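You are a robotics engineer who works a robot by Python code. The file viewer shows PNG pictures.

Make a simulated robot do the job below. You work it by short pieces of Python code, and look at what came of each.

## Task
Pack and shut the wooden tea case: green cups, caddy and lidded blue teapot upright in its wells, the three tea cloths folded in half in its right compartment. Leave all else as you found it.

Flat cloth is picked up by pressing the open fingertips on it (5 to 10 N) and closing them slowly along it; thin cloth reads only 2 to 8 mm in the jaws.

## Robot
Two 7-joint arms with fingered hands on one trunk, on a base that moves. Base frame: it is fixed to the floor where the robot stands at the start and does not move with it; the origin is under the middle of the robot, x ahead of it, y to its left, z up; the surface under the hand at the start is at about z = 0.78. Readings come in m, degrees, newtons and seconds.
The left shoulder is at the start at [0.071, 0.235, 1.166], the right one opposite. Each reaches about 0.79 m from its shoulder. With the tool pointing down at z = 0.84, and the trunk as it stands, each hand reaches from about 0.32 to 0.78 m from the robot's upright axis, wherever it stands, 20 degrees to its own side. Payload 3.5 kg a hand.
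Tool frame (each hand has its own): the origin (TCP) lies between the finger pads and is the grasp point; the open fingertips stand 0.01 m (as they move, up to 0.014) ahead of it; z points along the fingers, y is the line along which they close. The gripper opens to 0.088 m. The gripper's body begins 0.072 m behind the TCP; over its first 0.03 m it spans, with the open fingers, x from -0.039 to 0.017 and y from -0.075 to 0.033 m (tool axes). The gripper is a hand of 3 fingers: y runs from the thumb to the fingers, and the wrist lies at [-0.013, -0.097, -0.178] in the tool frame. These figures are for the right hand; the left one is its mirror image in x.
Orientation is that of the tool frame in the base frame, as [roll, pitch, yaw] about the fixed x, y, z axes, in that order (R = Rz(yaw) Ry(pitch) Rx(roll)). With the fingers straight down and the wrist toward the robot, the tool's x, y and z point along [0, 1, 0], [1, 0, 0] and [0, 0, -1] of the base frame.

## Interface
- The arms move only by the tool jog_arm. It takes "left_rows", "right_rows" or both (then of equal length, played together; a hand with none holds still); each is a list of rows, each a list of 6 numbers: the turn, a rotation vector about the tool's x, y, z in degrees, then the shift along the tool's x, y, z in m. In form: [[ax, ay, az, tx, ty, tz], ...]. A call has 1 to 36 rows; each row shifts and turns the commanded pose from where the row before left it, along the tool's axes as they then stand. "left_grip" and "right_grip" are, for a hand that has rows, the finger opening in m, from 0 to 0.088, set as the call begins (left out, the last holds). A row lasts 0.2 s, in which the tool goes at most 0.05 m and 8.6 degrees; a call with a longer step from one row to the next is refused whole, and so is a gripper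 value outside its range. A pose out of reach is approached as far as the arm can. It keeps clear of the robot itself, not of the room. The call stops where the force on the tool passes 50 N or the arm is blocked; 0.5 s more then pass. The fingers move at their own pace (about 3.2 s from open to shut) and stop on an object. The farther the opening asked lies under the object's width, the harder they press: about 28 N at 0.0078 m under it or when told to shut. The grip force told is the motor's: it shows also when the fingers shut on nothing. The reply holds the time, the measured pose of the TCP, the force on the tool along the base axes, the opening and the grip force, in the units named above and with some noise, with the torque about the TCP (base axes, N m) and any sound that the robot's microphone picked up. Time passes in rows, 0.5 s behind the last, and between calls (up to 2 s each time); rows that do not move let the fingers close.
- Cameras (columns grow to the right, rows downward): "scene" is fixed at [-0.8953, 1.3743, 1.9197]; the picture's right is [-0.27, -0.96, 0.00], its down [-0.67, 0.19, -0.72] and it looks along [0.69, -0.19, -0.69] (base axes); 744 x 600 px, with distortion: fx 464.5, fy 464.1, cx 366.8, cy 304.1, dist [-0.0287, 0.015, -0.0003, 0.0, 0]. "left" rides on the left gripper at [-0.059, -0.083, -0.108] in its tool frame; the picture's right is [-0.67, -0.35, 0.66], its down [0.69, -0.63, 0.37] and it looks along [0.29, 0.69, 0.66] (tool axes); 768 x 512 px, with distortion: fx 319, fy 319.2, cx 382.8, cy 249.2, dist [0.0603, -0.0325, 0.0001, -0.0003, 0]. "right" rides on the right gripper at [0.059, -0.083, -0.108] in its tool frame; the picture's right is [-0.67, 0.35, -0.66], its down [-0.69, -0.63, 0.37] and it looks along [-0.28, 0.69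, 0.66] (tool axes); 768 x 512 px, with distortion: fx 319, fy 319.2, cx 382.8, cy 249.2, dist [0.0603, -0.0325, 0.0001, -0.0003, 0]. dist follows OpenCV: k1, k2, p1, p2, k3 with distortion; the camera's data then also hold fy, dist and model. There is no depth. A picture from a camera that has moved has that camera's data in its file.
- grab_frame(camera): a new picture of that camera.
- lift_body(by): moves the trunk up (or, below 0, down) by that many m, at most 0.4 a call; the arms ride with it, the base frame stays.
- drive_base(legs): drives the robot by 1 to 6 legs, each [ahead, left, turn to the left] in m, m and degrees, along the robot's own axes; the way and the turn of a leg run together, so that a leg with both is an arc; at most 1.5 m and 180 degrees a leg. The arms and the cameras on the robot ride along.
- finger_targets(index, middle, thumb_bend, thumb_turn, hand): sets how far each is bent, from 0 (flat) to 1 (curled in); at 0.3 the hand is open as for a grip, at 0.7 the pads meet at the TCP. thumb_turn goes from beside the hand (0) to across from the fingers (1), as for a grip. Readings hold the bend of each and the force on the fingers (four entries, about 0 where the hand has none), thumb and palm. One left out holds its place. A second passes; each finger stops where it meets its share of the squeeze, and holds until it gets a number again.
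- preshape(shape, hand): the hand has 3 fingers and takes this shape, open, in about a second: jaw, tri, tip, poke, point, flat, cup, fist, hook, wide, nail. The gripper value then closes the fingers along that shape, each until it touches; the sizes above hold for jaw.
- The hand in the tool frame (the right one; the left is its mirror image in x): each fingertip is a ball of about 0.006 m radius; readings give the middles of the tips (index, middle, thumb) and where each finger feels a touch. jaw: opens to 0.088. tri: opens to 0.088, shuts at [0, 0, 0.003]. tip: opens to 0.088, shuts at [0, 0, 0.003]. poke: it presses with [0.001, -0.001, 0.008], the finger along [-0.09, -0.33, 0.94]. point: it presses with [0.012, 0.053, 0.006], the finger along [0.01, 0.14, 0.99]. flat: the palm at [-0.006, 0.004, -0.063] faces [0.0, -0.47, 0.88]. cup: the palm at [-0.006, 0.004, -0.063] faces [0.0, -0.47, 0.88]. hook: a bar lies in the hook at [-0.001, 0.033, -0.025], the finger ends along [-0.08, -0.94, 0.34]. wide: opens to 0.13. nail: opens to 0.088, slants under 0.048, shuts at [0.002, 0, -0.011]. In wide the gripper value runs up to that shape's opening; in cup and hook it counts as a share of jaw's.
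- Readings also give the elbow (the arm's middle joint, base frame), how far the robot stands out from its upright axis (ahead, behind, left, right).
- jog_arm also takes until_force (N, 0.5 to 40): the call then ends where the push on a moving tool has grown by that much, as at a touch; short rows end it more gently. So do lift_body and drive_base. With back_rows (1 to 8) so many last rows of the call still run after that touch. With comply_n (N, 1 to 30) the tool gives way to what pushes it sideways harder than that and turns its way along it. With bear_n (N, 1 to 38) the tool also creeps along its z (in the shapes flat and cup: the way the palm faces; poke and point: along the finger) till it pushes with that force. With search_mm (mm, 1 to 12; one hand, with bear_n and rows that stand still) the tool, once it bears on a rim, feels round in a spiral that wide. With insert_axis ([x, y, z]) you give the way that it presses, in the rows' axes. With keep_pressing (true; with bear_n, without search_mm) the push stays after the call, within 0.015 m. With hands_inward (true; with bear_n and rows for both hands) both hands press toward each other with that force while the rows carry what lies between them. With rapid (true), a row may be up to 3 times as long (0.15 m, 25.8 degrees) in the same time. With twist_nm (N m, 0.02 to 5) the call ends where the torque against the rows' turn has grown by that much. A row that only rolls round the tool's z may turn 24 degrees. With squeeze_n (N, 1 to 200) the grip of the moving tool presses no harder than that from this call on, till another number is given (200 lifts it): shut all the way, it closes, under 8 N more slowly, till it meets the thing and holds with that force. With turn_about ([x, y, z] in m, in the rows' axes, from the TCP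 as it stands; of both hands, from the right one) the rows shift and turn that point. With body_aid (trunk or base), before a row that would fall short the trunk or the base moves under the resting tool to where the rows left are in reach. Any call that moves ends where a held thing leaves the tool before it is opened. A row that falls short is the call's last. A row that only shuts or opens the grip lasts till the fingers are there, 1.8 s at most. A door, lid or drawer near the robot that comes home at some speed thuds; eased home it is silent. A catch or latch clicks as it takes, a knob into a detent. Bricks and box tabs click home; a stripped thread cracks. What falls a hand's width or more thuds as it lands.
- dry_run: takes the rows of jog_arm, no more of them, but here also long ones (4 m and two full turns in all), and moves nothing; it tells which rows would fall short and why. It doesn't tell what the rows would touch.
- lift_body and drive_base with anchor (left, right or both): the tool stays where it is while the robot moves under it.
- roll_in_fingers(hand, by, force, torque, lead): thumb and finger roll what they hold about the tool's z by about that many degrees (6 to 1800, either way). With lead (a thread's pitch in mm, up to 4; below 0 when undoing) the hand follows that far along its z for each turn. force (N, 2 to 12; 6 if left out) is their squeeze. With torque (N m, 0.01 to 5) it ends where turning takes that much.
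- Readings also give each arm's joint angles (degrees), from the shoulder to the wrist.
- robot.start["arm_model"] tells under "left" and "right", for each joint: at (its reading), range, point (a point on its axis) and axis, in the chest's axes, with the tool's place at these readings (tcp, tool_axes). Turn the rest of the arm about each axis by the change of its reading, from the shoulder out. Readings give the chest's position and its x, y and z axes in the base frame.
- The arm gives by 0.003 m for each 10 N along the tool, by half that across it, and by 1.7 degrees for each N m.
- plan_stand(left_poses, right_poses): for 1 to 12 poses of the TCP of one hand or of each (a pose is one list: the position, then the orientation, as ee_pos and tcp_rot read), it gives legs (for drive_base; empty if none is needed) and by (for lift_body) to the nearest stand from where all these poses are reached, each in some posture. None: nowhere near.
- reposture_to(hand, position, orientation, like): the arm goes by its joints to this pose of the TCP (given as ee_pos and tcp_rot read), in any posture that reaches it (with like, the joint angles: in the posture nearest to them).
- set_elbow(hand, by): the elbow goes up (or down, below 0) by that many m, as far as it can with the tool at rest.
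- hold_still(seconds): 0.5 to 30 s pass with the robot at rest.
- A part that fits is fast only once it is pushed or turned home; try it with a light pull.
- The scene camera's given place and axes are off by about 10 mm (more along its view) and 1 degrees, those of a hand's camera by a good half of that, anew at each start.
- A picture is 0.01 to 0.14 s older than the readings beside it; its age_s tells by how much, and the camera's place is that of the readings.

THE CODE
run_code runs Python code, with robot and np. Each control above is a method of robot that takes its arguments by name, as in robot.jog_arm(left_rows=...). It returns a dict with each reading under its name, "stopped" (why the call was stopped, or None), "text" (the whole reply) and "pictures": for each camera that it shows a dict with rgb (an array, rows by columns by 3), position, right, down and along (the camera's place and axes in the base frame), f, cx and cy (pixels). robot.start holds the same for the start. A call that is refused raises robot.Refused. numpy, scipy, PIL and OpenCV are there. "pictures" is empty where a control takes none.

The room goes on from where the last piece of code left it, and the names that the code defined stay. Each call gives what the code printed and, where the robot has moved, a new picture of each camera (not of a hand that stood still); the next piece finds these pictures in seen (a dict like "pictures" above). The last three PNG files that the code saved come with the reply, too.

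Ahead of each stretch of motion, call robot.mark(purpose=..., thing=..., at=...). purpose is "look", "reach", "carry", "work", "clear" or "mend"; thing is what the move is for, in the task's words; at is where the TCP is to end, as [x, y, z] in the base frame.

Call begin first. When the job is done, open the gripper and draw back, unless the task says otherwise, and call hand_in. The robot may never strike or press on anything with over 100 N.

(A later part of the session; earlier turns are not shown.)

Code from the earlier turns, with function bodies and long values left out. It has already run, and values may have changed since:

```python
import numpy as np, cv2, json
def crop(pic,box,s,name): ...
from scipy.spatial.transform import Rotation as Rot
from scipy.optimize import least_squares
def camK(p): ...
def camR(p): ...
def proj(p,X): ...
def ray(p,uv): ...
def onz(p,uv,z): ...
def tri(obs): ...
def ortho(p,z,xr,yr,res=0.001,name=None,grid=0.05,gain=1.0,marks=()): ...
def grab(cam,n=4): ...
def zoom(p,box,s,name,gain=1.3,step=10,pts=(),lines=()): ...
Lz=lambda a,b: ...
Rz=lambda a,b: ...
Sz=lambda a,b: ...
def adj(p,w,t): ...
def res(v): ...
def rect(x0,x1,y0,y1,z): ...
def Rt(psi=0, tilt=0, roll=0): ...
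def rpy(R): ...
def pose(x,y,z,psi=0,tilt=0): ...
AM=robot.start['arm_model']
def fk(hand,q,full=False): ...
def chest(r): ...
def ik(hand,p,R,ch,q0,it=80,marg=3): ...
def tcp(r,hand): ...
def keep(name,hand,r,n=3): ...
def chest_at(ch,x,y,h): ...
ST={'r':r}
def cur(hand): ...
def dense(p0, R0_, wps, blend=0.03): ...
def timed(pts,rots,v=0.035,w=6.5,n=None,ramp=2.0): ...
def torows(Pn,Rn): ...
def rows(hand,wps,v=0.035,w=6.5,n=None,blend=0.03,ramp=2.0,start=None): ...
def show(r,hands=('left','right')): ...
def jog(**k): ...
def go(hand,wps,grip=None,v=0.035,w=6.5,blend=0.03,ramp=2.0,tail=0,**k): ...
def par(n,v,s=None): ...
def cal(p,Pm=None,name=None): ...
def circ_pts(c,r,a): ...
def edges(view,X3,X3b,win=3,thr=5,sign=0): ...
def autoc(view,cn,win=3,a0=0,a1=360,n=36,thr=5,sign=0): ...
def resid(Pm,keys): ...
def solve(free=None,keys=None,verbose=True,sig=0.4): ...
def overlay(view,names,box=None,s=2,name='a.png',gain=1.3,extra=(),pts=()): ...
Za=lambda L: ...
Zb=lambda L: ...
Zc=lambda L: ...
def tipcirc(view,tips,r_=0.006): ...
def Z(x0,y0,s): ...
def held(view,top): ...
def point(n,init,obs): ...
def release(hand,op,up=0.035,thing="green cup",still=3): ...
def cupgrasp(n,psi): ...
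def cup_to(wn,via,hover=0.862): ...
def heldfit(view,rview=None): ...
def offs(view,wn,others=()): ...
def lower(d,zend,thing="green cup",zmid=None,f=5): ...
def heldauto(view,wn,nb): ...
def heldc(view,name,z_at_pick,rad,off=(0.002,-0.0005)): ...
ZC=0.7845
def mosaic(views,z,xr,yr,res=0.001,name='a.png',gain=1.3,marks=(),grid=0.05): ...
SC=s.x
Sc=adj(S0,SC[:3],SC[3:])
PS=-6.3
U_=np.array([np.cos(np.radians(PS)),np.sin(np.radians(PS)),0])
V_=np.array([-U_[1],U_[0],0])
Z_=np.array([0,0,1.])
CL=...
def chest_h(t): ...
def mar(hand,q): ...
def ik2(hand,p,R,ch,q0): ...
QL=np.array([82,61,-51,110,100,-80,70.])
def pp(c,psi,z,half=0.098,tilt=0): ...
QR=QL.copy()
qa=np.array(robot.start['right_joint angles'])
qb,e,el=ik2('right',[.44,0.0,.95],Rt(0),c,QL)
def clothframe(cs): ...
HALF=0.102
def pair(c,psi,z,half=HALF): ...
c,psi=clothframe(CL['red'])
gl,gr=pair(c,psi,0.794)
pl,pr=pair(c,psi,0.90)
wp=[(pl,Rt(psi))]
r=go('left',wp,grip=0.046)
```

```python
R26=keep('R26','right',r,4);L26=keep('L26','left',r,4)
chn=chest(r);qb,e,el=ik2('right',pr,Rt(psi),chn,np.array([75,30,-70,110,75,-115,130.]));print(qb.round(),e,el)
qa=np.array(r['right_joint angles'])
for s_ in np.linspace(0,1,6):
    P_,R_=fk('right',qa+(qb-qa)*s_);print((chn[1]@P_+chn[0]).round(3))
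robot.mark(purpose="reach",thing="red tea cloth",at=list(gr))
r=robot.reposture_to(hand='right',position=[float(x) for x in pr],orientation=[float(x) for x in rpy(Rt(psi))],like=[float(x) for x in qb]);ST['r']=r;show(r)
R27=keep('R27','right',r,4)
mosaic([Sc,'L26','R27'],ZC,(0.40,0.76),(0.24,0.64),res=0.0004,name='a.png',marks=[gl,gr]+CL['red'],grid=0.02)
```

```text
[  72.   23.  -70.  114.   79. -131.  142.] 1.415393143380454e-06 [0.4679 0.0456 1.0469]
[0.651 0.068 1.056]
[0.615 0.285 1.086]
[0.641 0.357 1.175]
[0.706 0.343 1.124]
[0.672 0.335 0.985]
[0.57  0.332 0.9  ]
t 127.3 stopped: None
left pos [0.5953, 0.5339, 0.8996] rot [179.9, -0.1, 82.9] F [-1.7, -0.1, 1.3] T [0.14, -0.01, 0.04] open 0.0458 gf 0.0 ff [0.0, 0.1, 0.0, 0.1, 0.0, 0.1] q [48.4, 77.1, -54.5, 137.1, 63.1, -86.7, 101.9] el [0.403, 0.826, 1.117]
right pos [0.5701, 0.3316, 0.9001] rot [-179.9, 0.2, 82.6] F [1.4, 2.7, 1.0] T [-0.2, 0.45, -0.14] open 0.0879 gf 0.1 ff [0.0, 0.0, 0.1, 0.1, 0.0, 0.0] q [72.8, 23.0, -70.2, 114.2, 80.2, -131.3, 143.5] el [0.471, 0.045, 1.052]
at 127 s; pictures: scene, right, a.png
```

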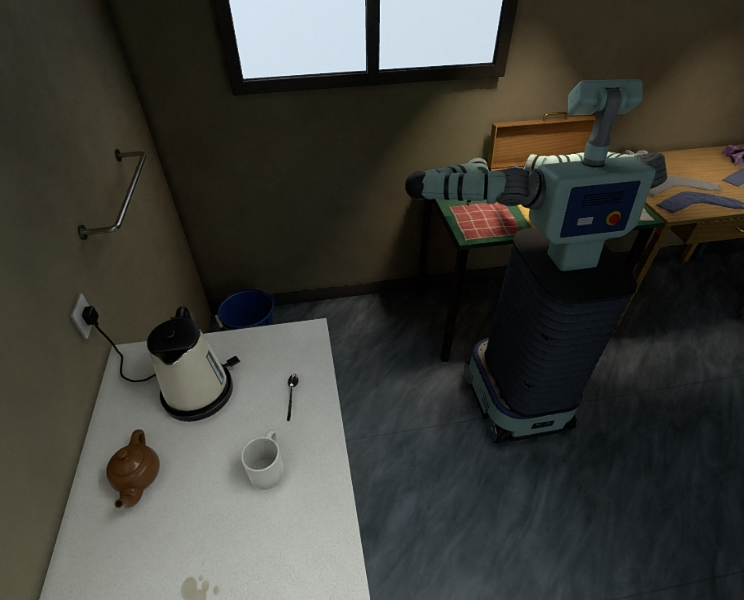

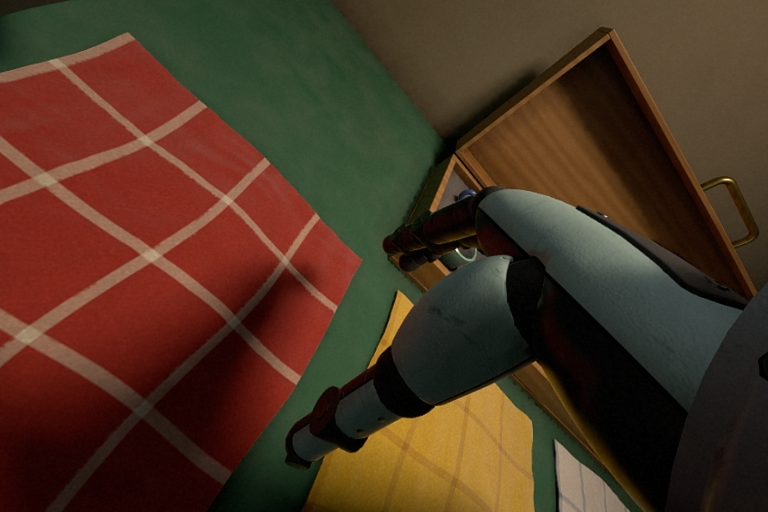

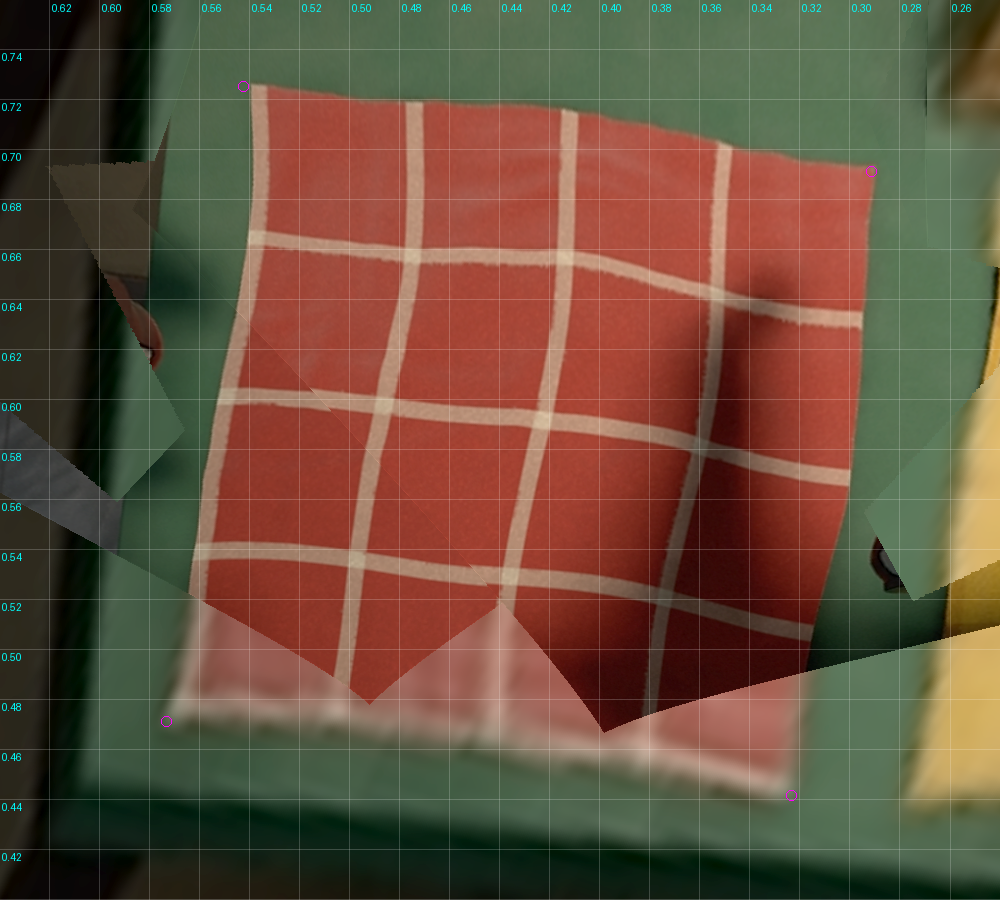

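```python
def rows2(wl,wr,v=0.035,w=6.5,blend=0.03,ramp=2.0,starts=(None,None)):
    n=max(len(rows('left',wl,v,w,None,blend,ramp,starts[0])),len(rows('right',wr,v,w,None,blend,ramp,starts[1])))
    return rows('left',wl,v,w,n,blend,ramp,starts[0]),rows('right',wr,v,w,n,blend,ramp,starts[1])
def go2(wl,wr,grip=None,v=0.035,w=6.5,blend=0.03,ramp=2.0,tail=0,check=True,**k):
    a,b=rows2(wl,wr,v,w,blend,ramp);a+=[[0]*6]*tail;b+=[[0]*6]*tail
    if check:
        d=robot.dry_run(left_rows=a,right_rows=b)['text'];assert d.startswith('every'),d
    if grip is not None:k['left_grip']=k['right_grip']=grip
    return jog(left_rows=a,right_rows=b,**k)
def still2(n,grip=None,**k):
    if grip is not None:k['left_grip']=k['right_grip']=grip
    return jog(left_rows=[[0]*6]*n,right_rows=[[0]*6]*n,**k)
gl=np.array([0.5972,0.529,0.797]);gr=np.array([0.569,0.325,0.797]);psi=-7.6
robot.mark(purpose="reach",thing="red tea cloth",at=list(gl))
r=go2([(gl,Rt(psi))],[(gr,Rt(psi))],grip=0.046,v=0.02)
robot.mark(purpose="work",thing="red tea cloth",at=list(gl-[0,0,0.004]))
r=still2(6,bear_n=7)
print(r['left_fingertips'],r['right_fingertips'])
```

```text
t 129.9 stopped: None
left pos [0.5967, 0.5277, 0.797] rot [180.0, 0.0, 82.5] F [-2.9, 1.4, -0.1] T [0.01, -0.26, -0.03] open 0.0458 gf 0.1 ff [0.1, 0.1, 0.0, 0.0, 0.0, 0.0] q [39.0, 66.9, -61.2, 126.1, 42.7, -78.1, 99.4] el [0.396, 0.81, 1.05]
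right pos [0.5686, 0.325, 0.7967] rot [-179.9, -0.1, 82.6] F [1.1, 2.5, 0.9] T [-0.2, 0.21, -0.25] open 0.0453 gf 0.1 ff [0.0, 0.0, 0.1, 0.0, 0.0, 0.1] q [63.0, 21.9, -78.7, 106.1, 57.3, -113.6, 133.9] el [0.442, 0.039, 1.0]
  >> left joints allow a turn about the tool's z of: [50.0, -60.0]
  >> right joints allow a turn about the tool's z of: [40.0, -80.0]
t 131.5 stopped: None
left pos [0.5975, 0.5272, 0.7901] rot [179.8, -0.1, 82.4] F [-0.4, 0.7, 7.9] T [0.37, 0.03, -0.05] open 0.046 gf 0.2 ff [0.1, 0.1, 0.0, 0.1, 0.1, 0.0] q [38.4, 66.0, -61.4, 124.8, 41.2, -77.3, 99.1] el [0.396, 0.808, 1.045]
right pos [0.5691, 0.3249, 0.7905] rot [179.8, -0.1, 82.6] F [1.9, 1.2, 8.1] T [-0.14, 0.06, 0.06] open 0.0458 gf 0.0 ff [0.0, 0.1, 0.0, 0.0, 0.0, 0.1] q [62.5, 21.6, -79.3, 105.1, 55.7, -112.3, 133.3] el [0.44, 0.039, 0.997]
  >> left_mean force: [-0.92, 0.74, 3.67]
  >> right_mean force: [1.2, 1.34, 3.59]
  >> left joints allow a turn about the tool's z of: [50.0, -60.0]
  >> right joints allow a turn about the tool's z of: [50.0, -80.0]
[[-0.0049, 0.0296, 0.0032], [0.0095, 0.0288, 0.0027], [-0.0002, -0.0301, 0.0035]] [[0.005, 0.029, 0.0029], [-0.0084, 0.0289, 0.0026], [0.0002, -0.0289, 0.002]]
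at 132 s; pictures: scene, right, left
```

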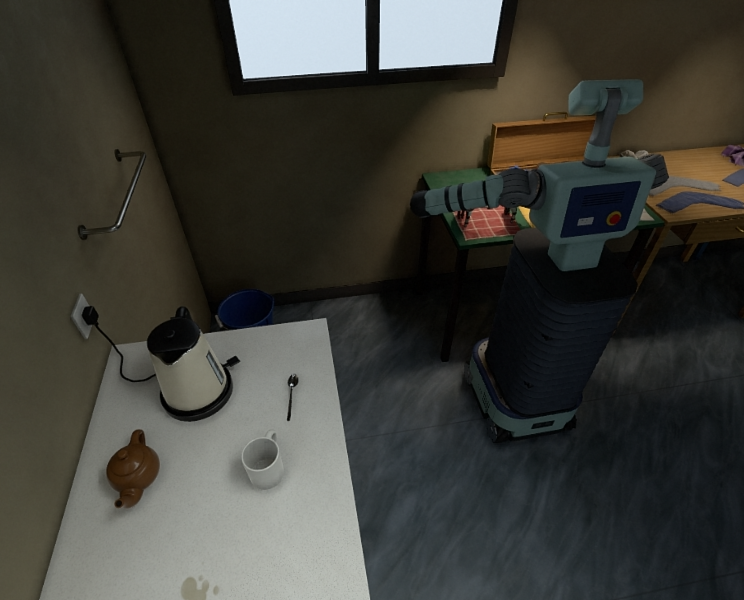

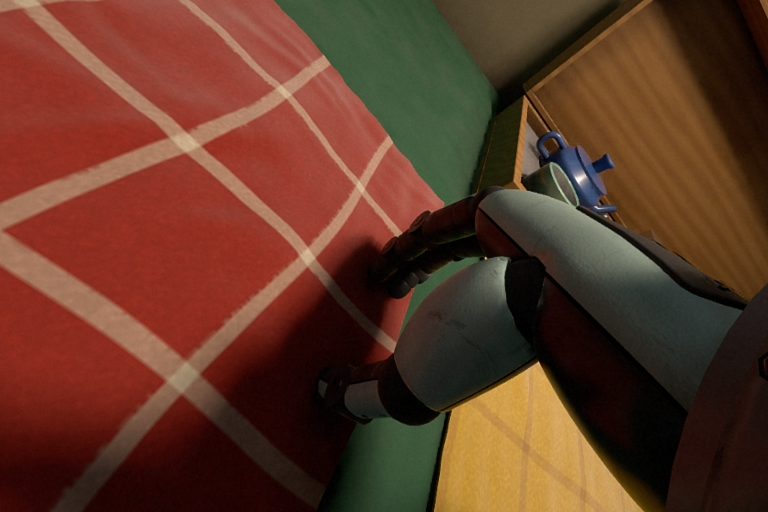

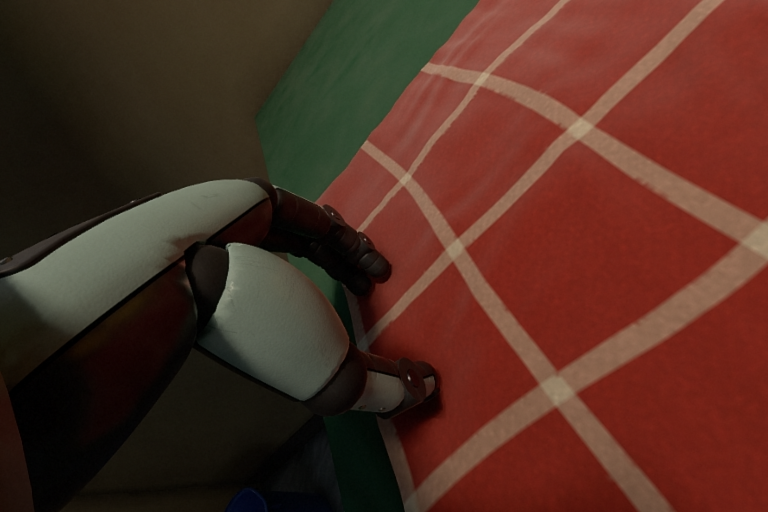

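```python
r=still2(11,grip=0.0,bear_n=7,squeeze_n=7)
print(r['left_fingertips'],r['right_fingertips'])
```

```text
t 136.8 stopped: None
left pos [0.5961, 0.5265, 0.7907] rot [-179.9, 0.0, 82.4] F [-4.3, -0.4, 3.5] T [0.05, -0.26, -0.02] open 0.0 gf 7.1 ff [0.0, 0.1, 0.1, 0.0, 0.0, 0.0] q [38.4, 66.1, -61.3, 125.1, 41.7, -77.5, 99.1] el [0.395, 0.808, 1.045]
right pos [0.57, 0.3249, 0.7894] rot [179.6, 0.0, 82.7] F [1.9, -0.5, 7.4] T [0.22, -0.07, 0.03] open 0.0179 gf 7.3 ff [0.0, 0.0, 0.0, 0.0, 0.1, 0.1] q [62.4, 21.5, -79.3, 104.9, 55.3, -112.2, 133.1] el [0.4401, 0.04, 0.996]
  >> left_mean force: [-1.82, 0.1, 7.53]
  >> right_mean force: [1.46, 0.65, 6.63]
  >> left joints allow a turn about the tool's z of: [50.0, -60.0]
  >> right joints allow a turn about the tool's z of: [50.0, -80.0]
[[-0.0059, -0.0001, 0.0025], [0.0103, 0.016, 0.0026], [0.0007, -0.0035, 0.0034]] [[0.004, 0.0053, 0.002], [-0.0092, 0.0268, 0.0024], [0.0006, -0.0025, -0.0001]]
at 137 s; pictures: scene, right, left
```

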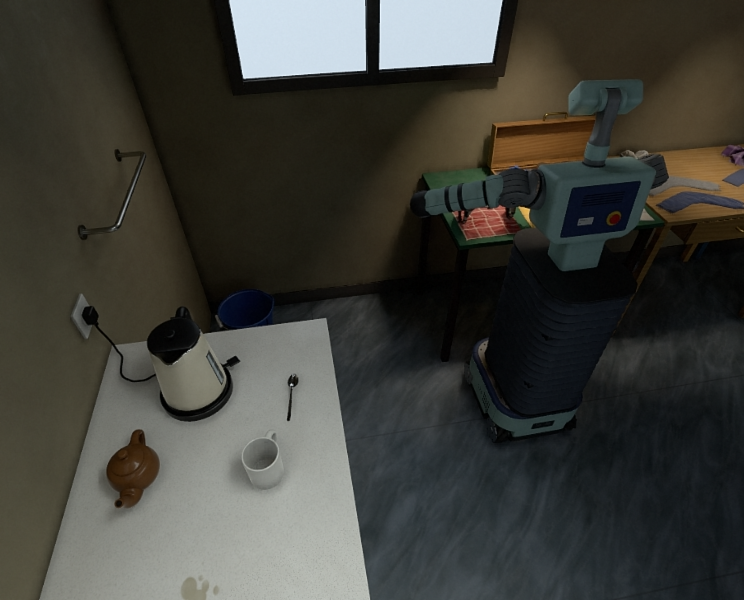

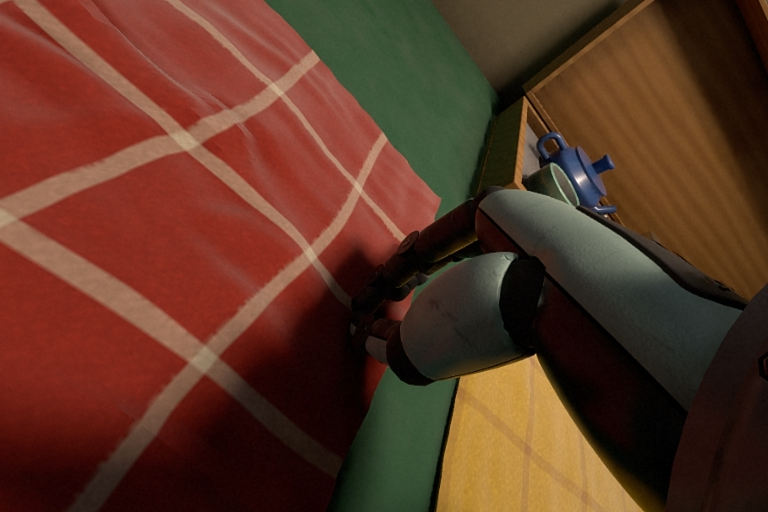

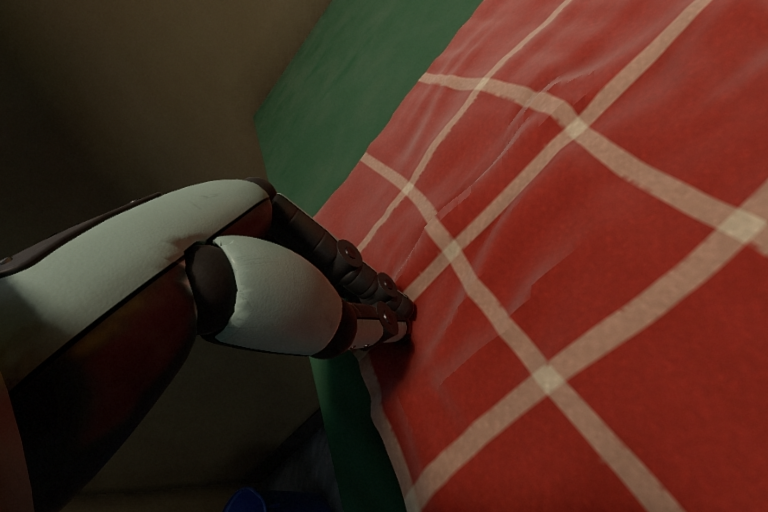

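```python
L28=keep('L28','left',r,4);R28=keep('R28','right',r,4)
zoom(L28,(300,200,520,420),4.5,'a.png',gain=2.4);zoom(R28,(250,200,470,420),4.5,'b.png',gain=2.4)
mosaic(['L28','R28'],ZC-0.001,(0.46,0.76),(0.24,0.62),res=0.0004,name='c.png',marks=[gl,gr]+CL['red'],grid=0.02)
print(r['text'])
```

```text
time_s: 136.8
left_ee_pos: [0.5961, 0.5265, 0.7907]
left_tcp_rot: [-179.9, 0.0, 82.4]
left_wrist_force: [-4.3, -0.4, 3.5]
left_mean force: [-1.82, 0.1, 7.53]
left_ft_torque: [0.05, -0.26, -0.02]
left_opening: 0.0
left_grasp_force: 7.1
left_shape: jaw
left_bend: [0.71, 0.61, 0.7, 1.0]
left_finger forces: [0.0, 0.1, 0.1, 0.0, 0.0, 0.0]
left_fingertips: [[-0.0059, -0.0001, 0.0025], [0.0103, 0.016, 0.0026], [0.0007, -0.0035, 0.0034]]
left_joint angles: [38.4, 66.1, -61.3, 125.1, 41.7, -77.5, 99.1]
left_elbow: [0.395, 0.808, 1.045]
right_ee_pos: [0.57, 0.3249, 0.7894]
right_tcp_rot: [179.6, 0.0, 82.7]
right_wrist_force: [1.9, -0.5, 7.4]
right_mean force: [1.46, 0.65, 6.63]
right_ft_torque: [0.22, -0.07, 0.03]
right_opening: 0.0179
right_grasp_force: 7.3
right_shape: jaw
right_bend: [0.71, 0.51, 0.77, 1.0]
right_finger forces: [0.0, 0.0, 0.0, 0.0, 0.1, 0.1]
right_fingertips: [[0.004, 0.0053, 0.002], [-0.0092, 0.0268, 0.0024], [0.0006, -0.0025, -0.0001]]
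right_joint angles: [62.4, 21.5, -79.3, 104.9, 55.3, -112.2, 133.1]
right_elbow: [0.4401, 0.04, 0.996]
left joints allow a turn about the tool's z of: [50.0, -60.0]
right joints allow a turn about the tool's z of: [50.0, -80.0]
trunk travel left (down, up): [-0.234, 0.22]
robot x, y, heading: [0.1518, 0.3469, -6.1]
stands out: [0.47, 0.26, 0.55, 0.33]
chest position: [0.1628, 0.3433, 1.1573]
chest axes: [[0.9859, -0.104, -0.1313], [0.1049, 0.9945, -0.0007], [0.1307, -0.0131, 0.9913]]
at 137 s; pictures: a.png, b.png, c.png
```

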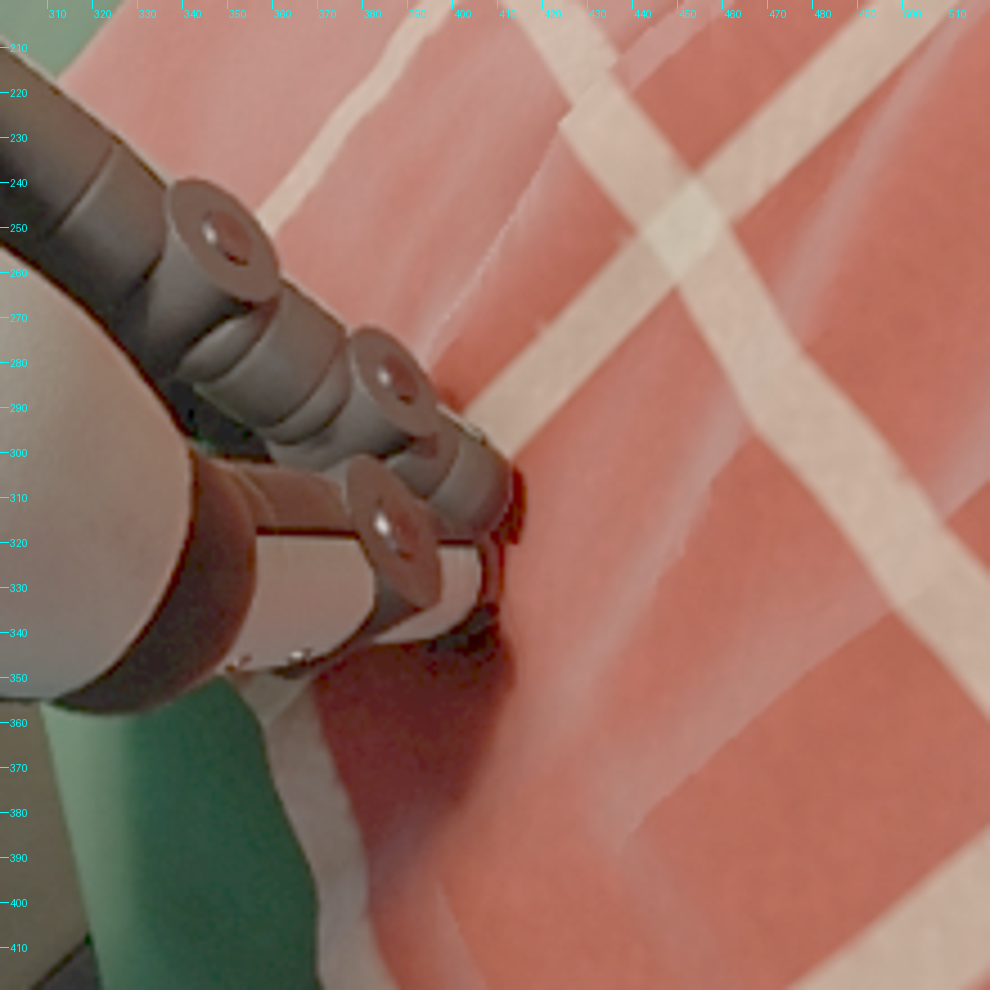

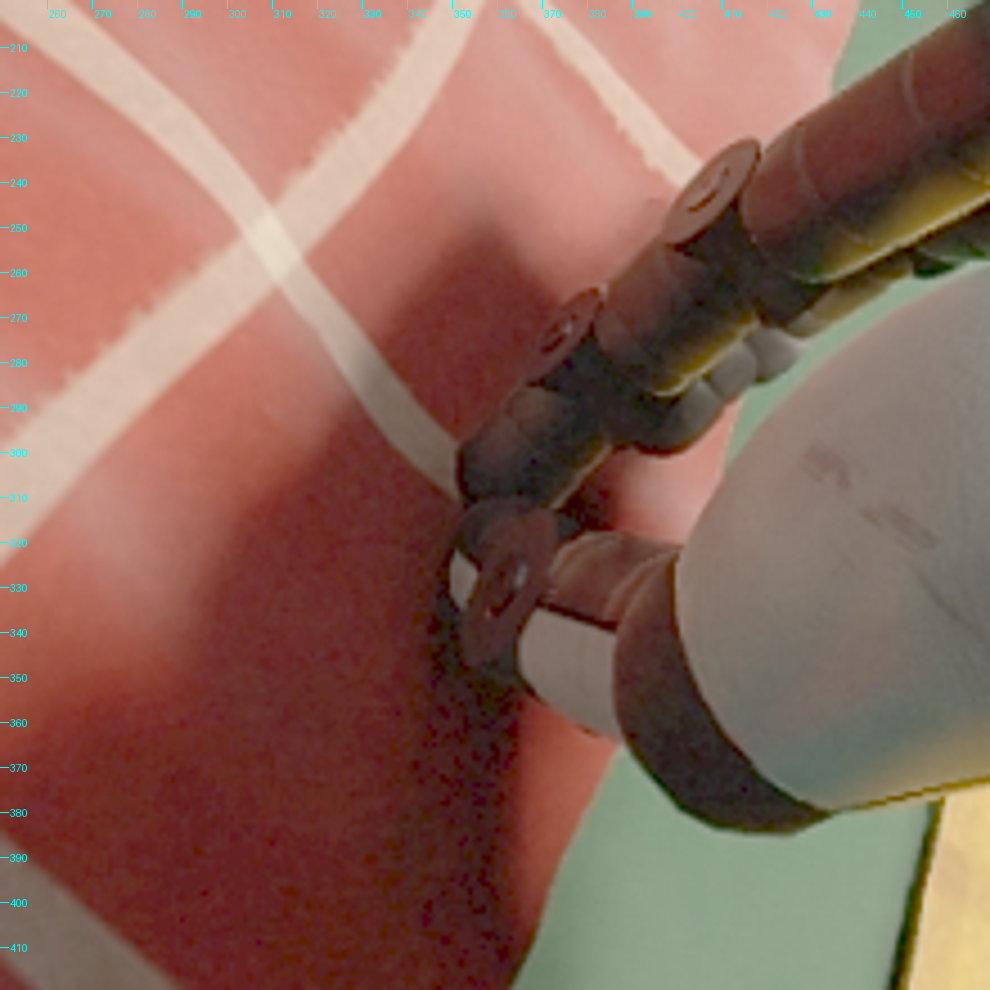

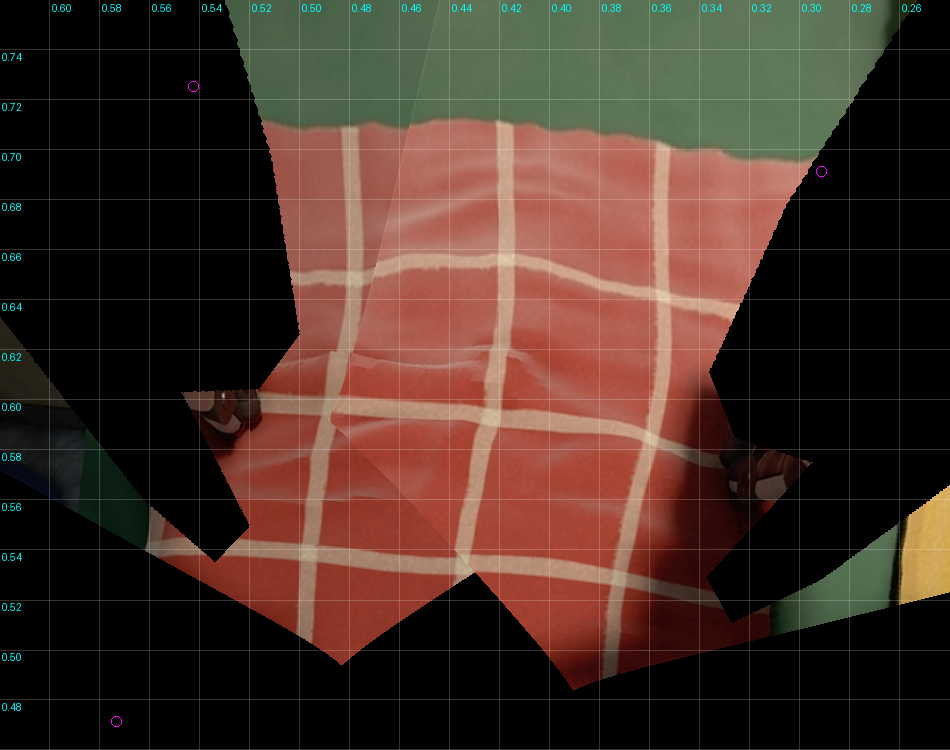

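```python
r=still2(5,grip=0.0,bear_n=5,squeeze_n=28)
print(r['left_fingertips'],r['right_fingertips'])
pl,Rl=cur('left');pr,Rr=cur('right')
robot.mark(purpose="work",thing="red tea cloth",at=list(pl+[0,0,0.04]))
r=go2([(pl+[0,0,0.04],None)],[(pr+[0,0,0.04],None)],v=0.01,ramp=1.5)
print(r['left_fingertips'],r['right_fingertips'])
```

```text
t 137.9 stopped: stopped in row 3 (right hand): the held thing left the tool; the commanded pose is now the measured one
left pos [0.5963, 0.5273, 0.7897] rot [-180.0, 0.0, 82.5] F [-2.9, 0.0, 1.7] T [0.11, -0.18, -0.09] open 0.0 gf 28.2 ff [0.0, 0.0, 0.1, 0.0, 0.1, 0.0] q [38.2, 66.1, -61.3, 125.1, 41.4, -77.5, 99.1] el [0.395, 0.809, 1.045]
right pos [0.5694, 0.3252, 0.7905] rot [179.7, 0.0, 82.7] F [0.3, -0.3, 1.2] T [0.19, 0.16, 0.0] open 0.0069 gf 9.9 ff [0.0, 0.0, 0.0, 0.0, 0.0, 0.0] q [62.4, 21.5, -79.2, 105.2, 55.7, -112.6, 133.3] el [0.4401, 0.04, 0.996]
  >> left_mean force: [-2.26, -0.03, 1.24]
  >> right_mean force: [2.82, -0.34, 7.12]
  >> left joints allow a turn about the tool's z of: [50.0, -60.0]
  >> right joints allow a turn about the tool's z of: [50.0, -80.0]
  >> stopped in row 3 (right hand): the held thing left the tool; the commanded pose is now the measured one
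[[-0.0047, -0.007, -0.0013], [0.0094, 0.0137, 0.0024], [0.004, 0.0049, 0.0009]] [[0.0038, 0.0019, 0.0041], [-0.009, 0.0215, 0.0033], [-0.0024, -0.0077, 0.0011]]
t 139.6 stopped: None
left pos [0.5964, 0.5275, 0.8296] rot [-180.0, 0.0, 82.4] F [-0.1, -0.5, -1.1] T [0.04, -0.14, -0.13] open 0.0 gf 28.1 ff [0.0, 0.1, 0.1, 0.0, 0.0, 0.0] q [41.1, 69.6, -58.5, 130.2, 48.9, -81.8, 100.0] el [0.399, 0.815, 1.067]
right pos [0.5693, 0.3253, 0.8295] rot [179.8, 0.0, 82.7] F [0.0, 2.3, -1.5] T [0.01, -0.08, -0.09] open 0.003 gf 28.1 ff [0.0, 0.1, 0.1, 0.1, 0.0, 0.0] q [64.2, 22.3, -74.8, 109.8, 63.0, -120.4, 135.5] el [0.447, 0.038, 1.007]
  >> left joints allow a turn about the tool's z of: [50.0, -50.0]
  >> right joints allow a turn about the tool's z of: [20.0, -80.0]
[[-0.0039, -0.0073, -0.0003], [0.0086, 0.0151, 0.002], [0.0039, 0.0045, 0.0005]] [[0.004, -0.0074, -0.0013], [-0.0098, 0.0159, 0.0017], [-0.0033, 0.007, -0.0034]]
at 140 s; pictures: scene, right, left
```

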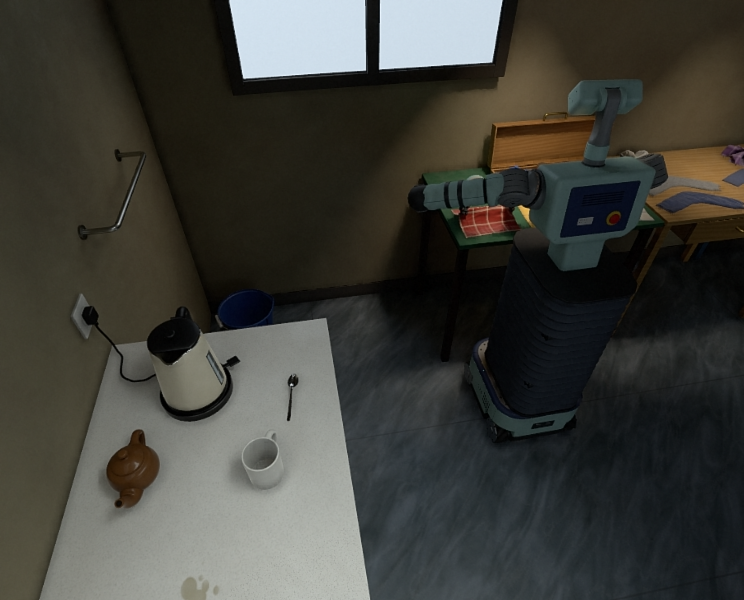

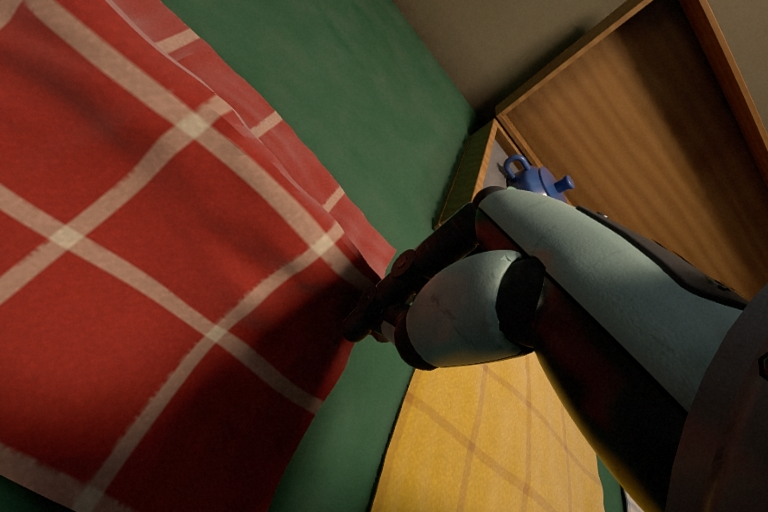

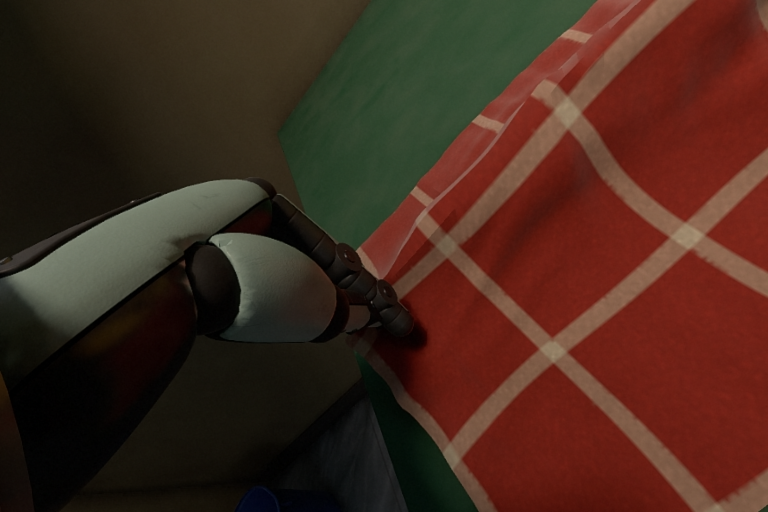

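```python
pl,Rl=cur('left');pr,Rr=cur('right')
def both(ds,Rs=None):
    pl,Rl=cur('left');pr,Rr=cur('right')
    return [(pl+d,None if Rs is None else Rs[i]) for i,d in enumerate(ds)],[(pr+d,None if Rs is None else Rs[i]) for i,d in enumerate(ds)]
ds=[Z_*0.075,Z_*0.135+U_*0.05-V_*0.04]
robot.mark(purpose="work",thing="red tea cloth",at=list(pl+ds[-1]))
r=go2(*both(ds),v=0.018,ramp=1.5,tail=2)
L29=keep('L29','left',r,4);R29=keep('R29','right',r,4);S29=grab('scene',6)
zoom(S29,(420,130,560,250),7,'a.png',gain=1.5)
```

```text
t 142.2 stopped: None
left pos [0.6419, 0.4818, 0.9644] rot [-179.9, 0.0, 82.5] F [1.4, -1.5, -1.6] T [0.11, 0.07, -0.17] open 0.0 gf 27.9 ff [0.0, 0.0, 0.0, 0.0, 0.1, 0.0] q [64.0, 67.5, -52.9, 128.4, 80.0, -98.9, 102.7] el [0.461, 0.781, 1.126]
right pos [0.6151, 0.2795, 0.9645] rot [179.8, 0.0, 82.7] F [-1.3, 2.8, -0.7] T [-0.08, -0.02, -0.02] open 0.003 gf 27.4 ff [0.1, 0.0, 0.1, 0.1, 0.1, 0.0] q [75.4, 32.6, -59.5, 115.2, 86.5, -129.2, 131.9] el [0.47, 0.001, 1.085]
  >> left_mean force: [1.12, -1.58, -1.3]
  >> right_mean force: [-0.93, 2.71, -0.9]
  >> left joints allow a turn about the tool's z of: [140.0, -40.0]
  >> right joints allow a turn about the tool's z of: [30.0, -160.0]
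at 143 s; pictures: scene, right, left, a.png
```

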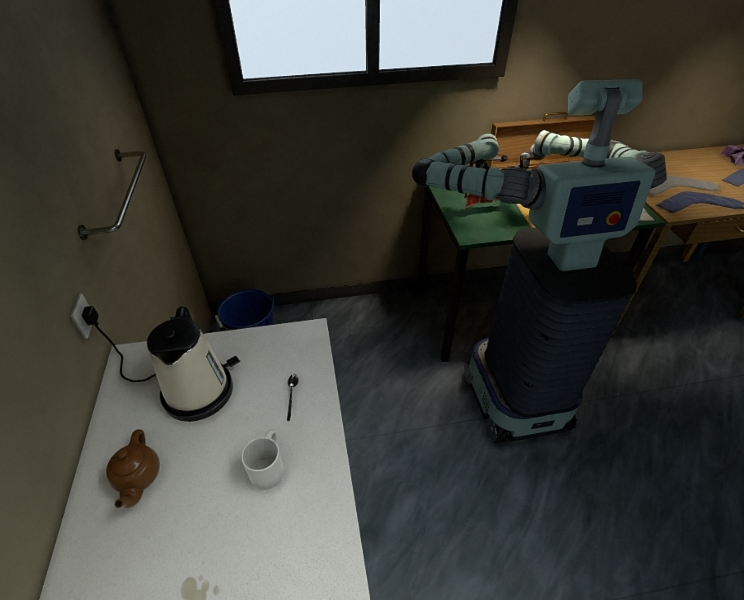

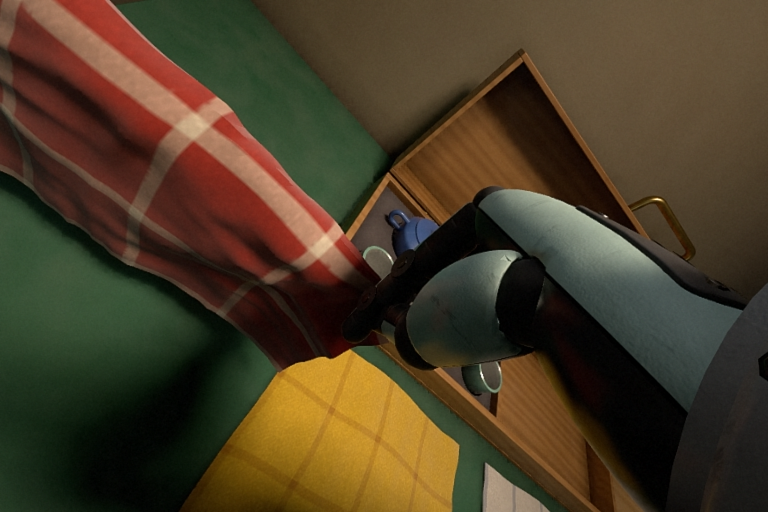

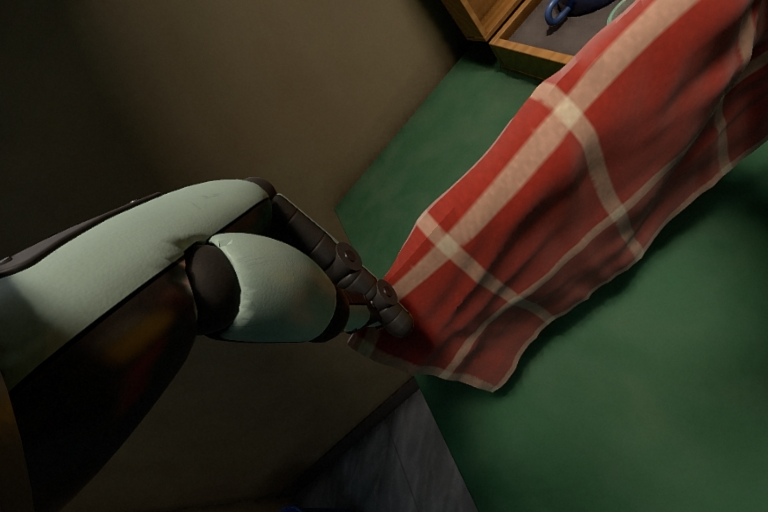

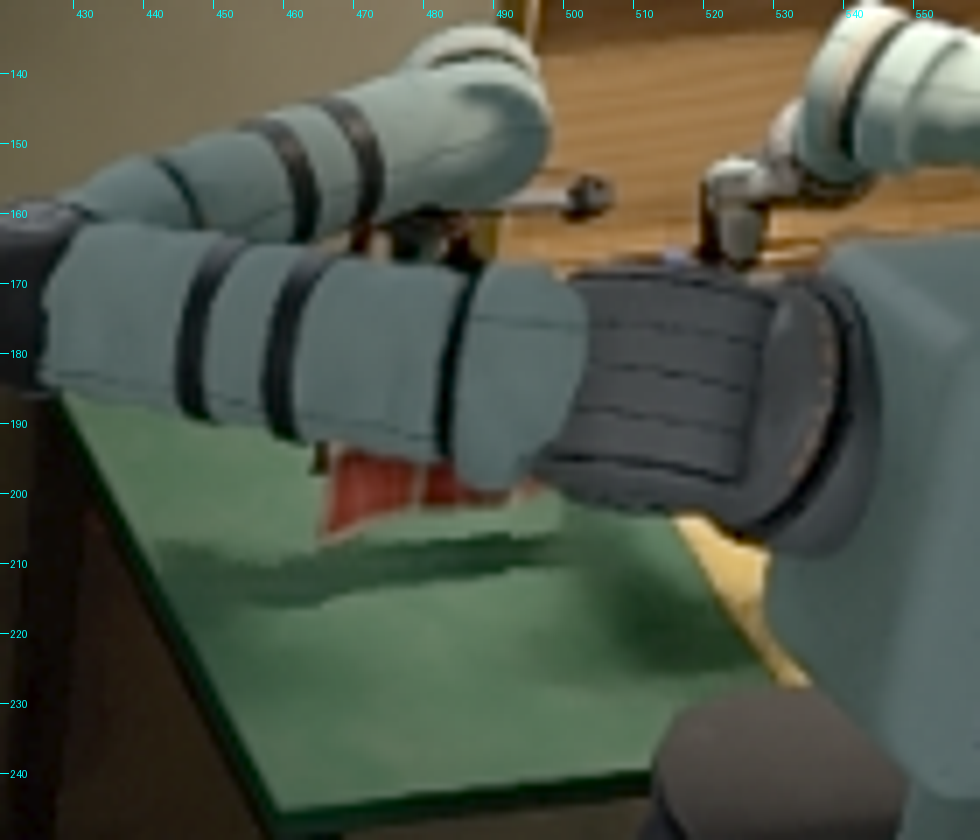

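```python
Ss=adj(S29,SC[:3],SC[3:]);l=cal('L29');rr=cal('R29');pl,_=cur('left');pr,_=cur('right');mid=(pl+pr)/2
def rel(X): return np.array([(X-mid)@U_,(X-mid)@V_,X[2]-mid[2]]).round(3)
for n,a,b in[('mid x mid',(566,113),(192,124)),('ridge mid',(540,88),(221,102)),('quarter mid',(619,213),(137,213)),('edge mid',(641,258),(129,264)),('edge r',(728,173),(221,316)),('edge l',(553,319),(32,190)),('q l',(515,298),(9,118))]:
    X,e=tri([(l,a),(rr,b)]);print(n,rel(X),e)
X,e=tri([(l,(497,391)),(Ss,(420+320/7-.5,130+543/7-.5))]);print('corner',rel(X),e)
for z in(0.82,0.84,0.86,0.88):print(z,rel(onz(Ss,(420+320/7-.5,130+472/7-.5),z)[0]))
zoom(S29,(450,180,510,220),18,'a.png',gain=1.8)
```

```text
mid x mid [ 0.01  -0.001  0.002] [array([-1.5, -1.1]), array([-1.2,  1.3])]
ridge mid [ 0.021 -0.002  0.01 ] [array([-1.6, -1.3]), array([-1.3,  1.5])]
quarter mid [-0.     0.001 -0.062] [array([-1.7, -1.2]), array([-1.6,  1.4])]
edge mid [ 0.003 -0.002 -0.131] [array([-1.5, -1.1]), array([-1.4,  1.2])]
edge r [ 0.008 -0.064 -0.127] [array([-1.7, -1. ]), array([-1.1,  1.2])]
edge l [ 0.005  0.06  -0.13 ] [array([-0.3, -0.2]), array([-0.3,  0.3])]
q l [ 0.001  0.062 -0.066] [array([0.5, 0.4]), array([ 0.6, -0.5])]
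corner [-0.007  0.122 -0.136] [array([-0.7, -0.1]), array([0.1, 0.1])]
0.82 [ 0.084  0.091 -0.144]
0.84 [ 0.053  0.104 -0.124]
0.86 [ 0.022  0.118 -0.104]
0.88 [-0.009  0.131 -0.084]
at 143 s; pictures: a.png
```

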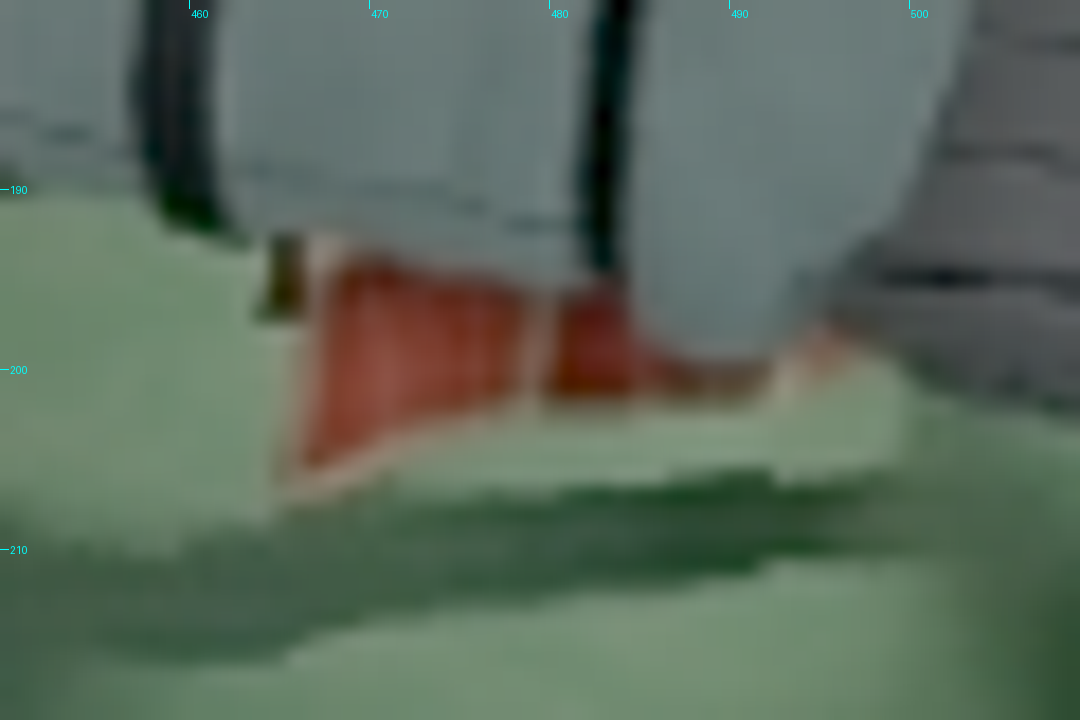

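```python
BK=np.array([0.8738,-0.0505,0])-V_*0.1455   # middle of the compartment's back wall, inner face
FR=np.array([0.6958,-0.0312,0])-V_*0.1455
print(BK,FR,(BK-FR)@U_,(BK-FR)@V_)
print('desk edge',onz(Ss,[(668,222),(744,215)],0.77))
ZF=0.792
def laypath(s0,s1,h0,h1,t0=12,t1=4,zf=ZF):
    pl,_=cur('left');pr,_=cur('right');half=np.linalg.norm((pl-pr)[:2])/2
    ctr=lambda s,h:BK-U_*s+Z_*(zf+h)
    a=[(ctr(0.20,0.178+ZF-zf),6,0.05),(ctr(0.10,0.176+ZF-zf),10,0.04),(ctr(s0,h0),t0,0.0)]
    b=[(ctr(s0+0.035,h0-0.028),t0-2,0.02),(ctr(s1,h1),t1,0.0)]
    f=lambda L,sg:[(c+sg*half*V_,Rt(PS,t),bl) for c,t,bl in L]
    return (f(a,1),f(a,-1)),(f(b,1),f(b,-1))
robot.mark(purpose="carry",thing="red tea cloth",at=list(BK-U_*0.14+V_*0.103+Z_*0.81))
r=robot.drive_base(legs=[[0.0,-0.385,0]]);ST['r']=r;show(r);print(r['robot x, y, heading'],r['stands out'])
A1,A2=laypath(0.008,0.14,0.14,0.018)
a,b=rows2(*A1,v=0.025);a2,b2=rows2(*A2,v=0.012,starts=(A1[0][-1][:2],A1[1][-1][:2]))
print(len(a),len(a2));print(robot.dry_run(left_rows=a+a2,right_rows=b+b2)['text'])
```

```text
[ 0.8578 -0.1951  0.    ] [ 0.6798 -0.1758  0.    ] 0.1790429222750792 0.00034926093392108196
desk edge [[ 0.3621 -0.3353  0.77  ]
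 [ 0.3117 -0.6969  0.77  ]]
t 146.0 stopped: None
left pos [0.6009, 0.0917, 0.9639] rot [-179.9, 0.1, 82.1] F [-1.3, -1.9, 0.3] T [0.29, -0.06, 0.04] open 0.0 gf 28.2 ff [0.0, 0.0, 0.0, 0.1, 0.0, 0.0] q [63.9, 67.5, -52.9, 128.5, 80.0, -98.9, 102.7] el [0.421, 0.39, 1.126]
right pos [0.5726, -0.1104, 0.9642] rot [179.8, 0.1, 82.3] F [0.5, 1.5, -0.4] T [0.0, -0.09, 0.05] open 0.0032 gf 28.0 ff [0.0, 0.0, 0.0, 0.1, 0.1, 0.1] q [75.4, 32.6, -59.5, 115.2, 86.4, -129.2, 131.9] el [0.426, -0.39, 1.085]
[0.1092, -0.0491, -6.4] [0.52, 0.26, 0.54, 0.36]
17 17
every row is in reach
left fingertips at the last pose, as now bent (base frame): [[0.721, -0.083, 0.81], [0.746, -0.072, 0.809], [0.735, -0.076, 0.81]]
right fingertips at the last pose, as now bent (base frame): [[0.7, -0.277, 0.81], [0.722, -0.294, 0.809], [0.714, -0.287, 0.813]]
at 146 s; pictures: scene, right, left
```

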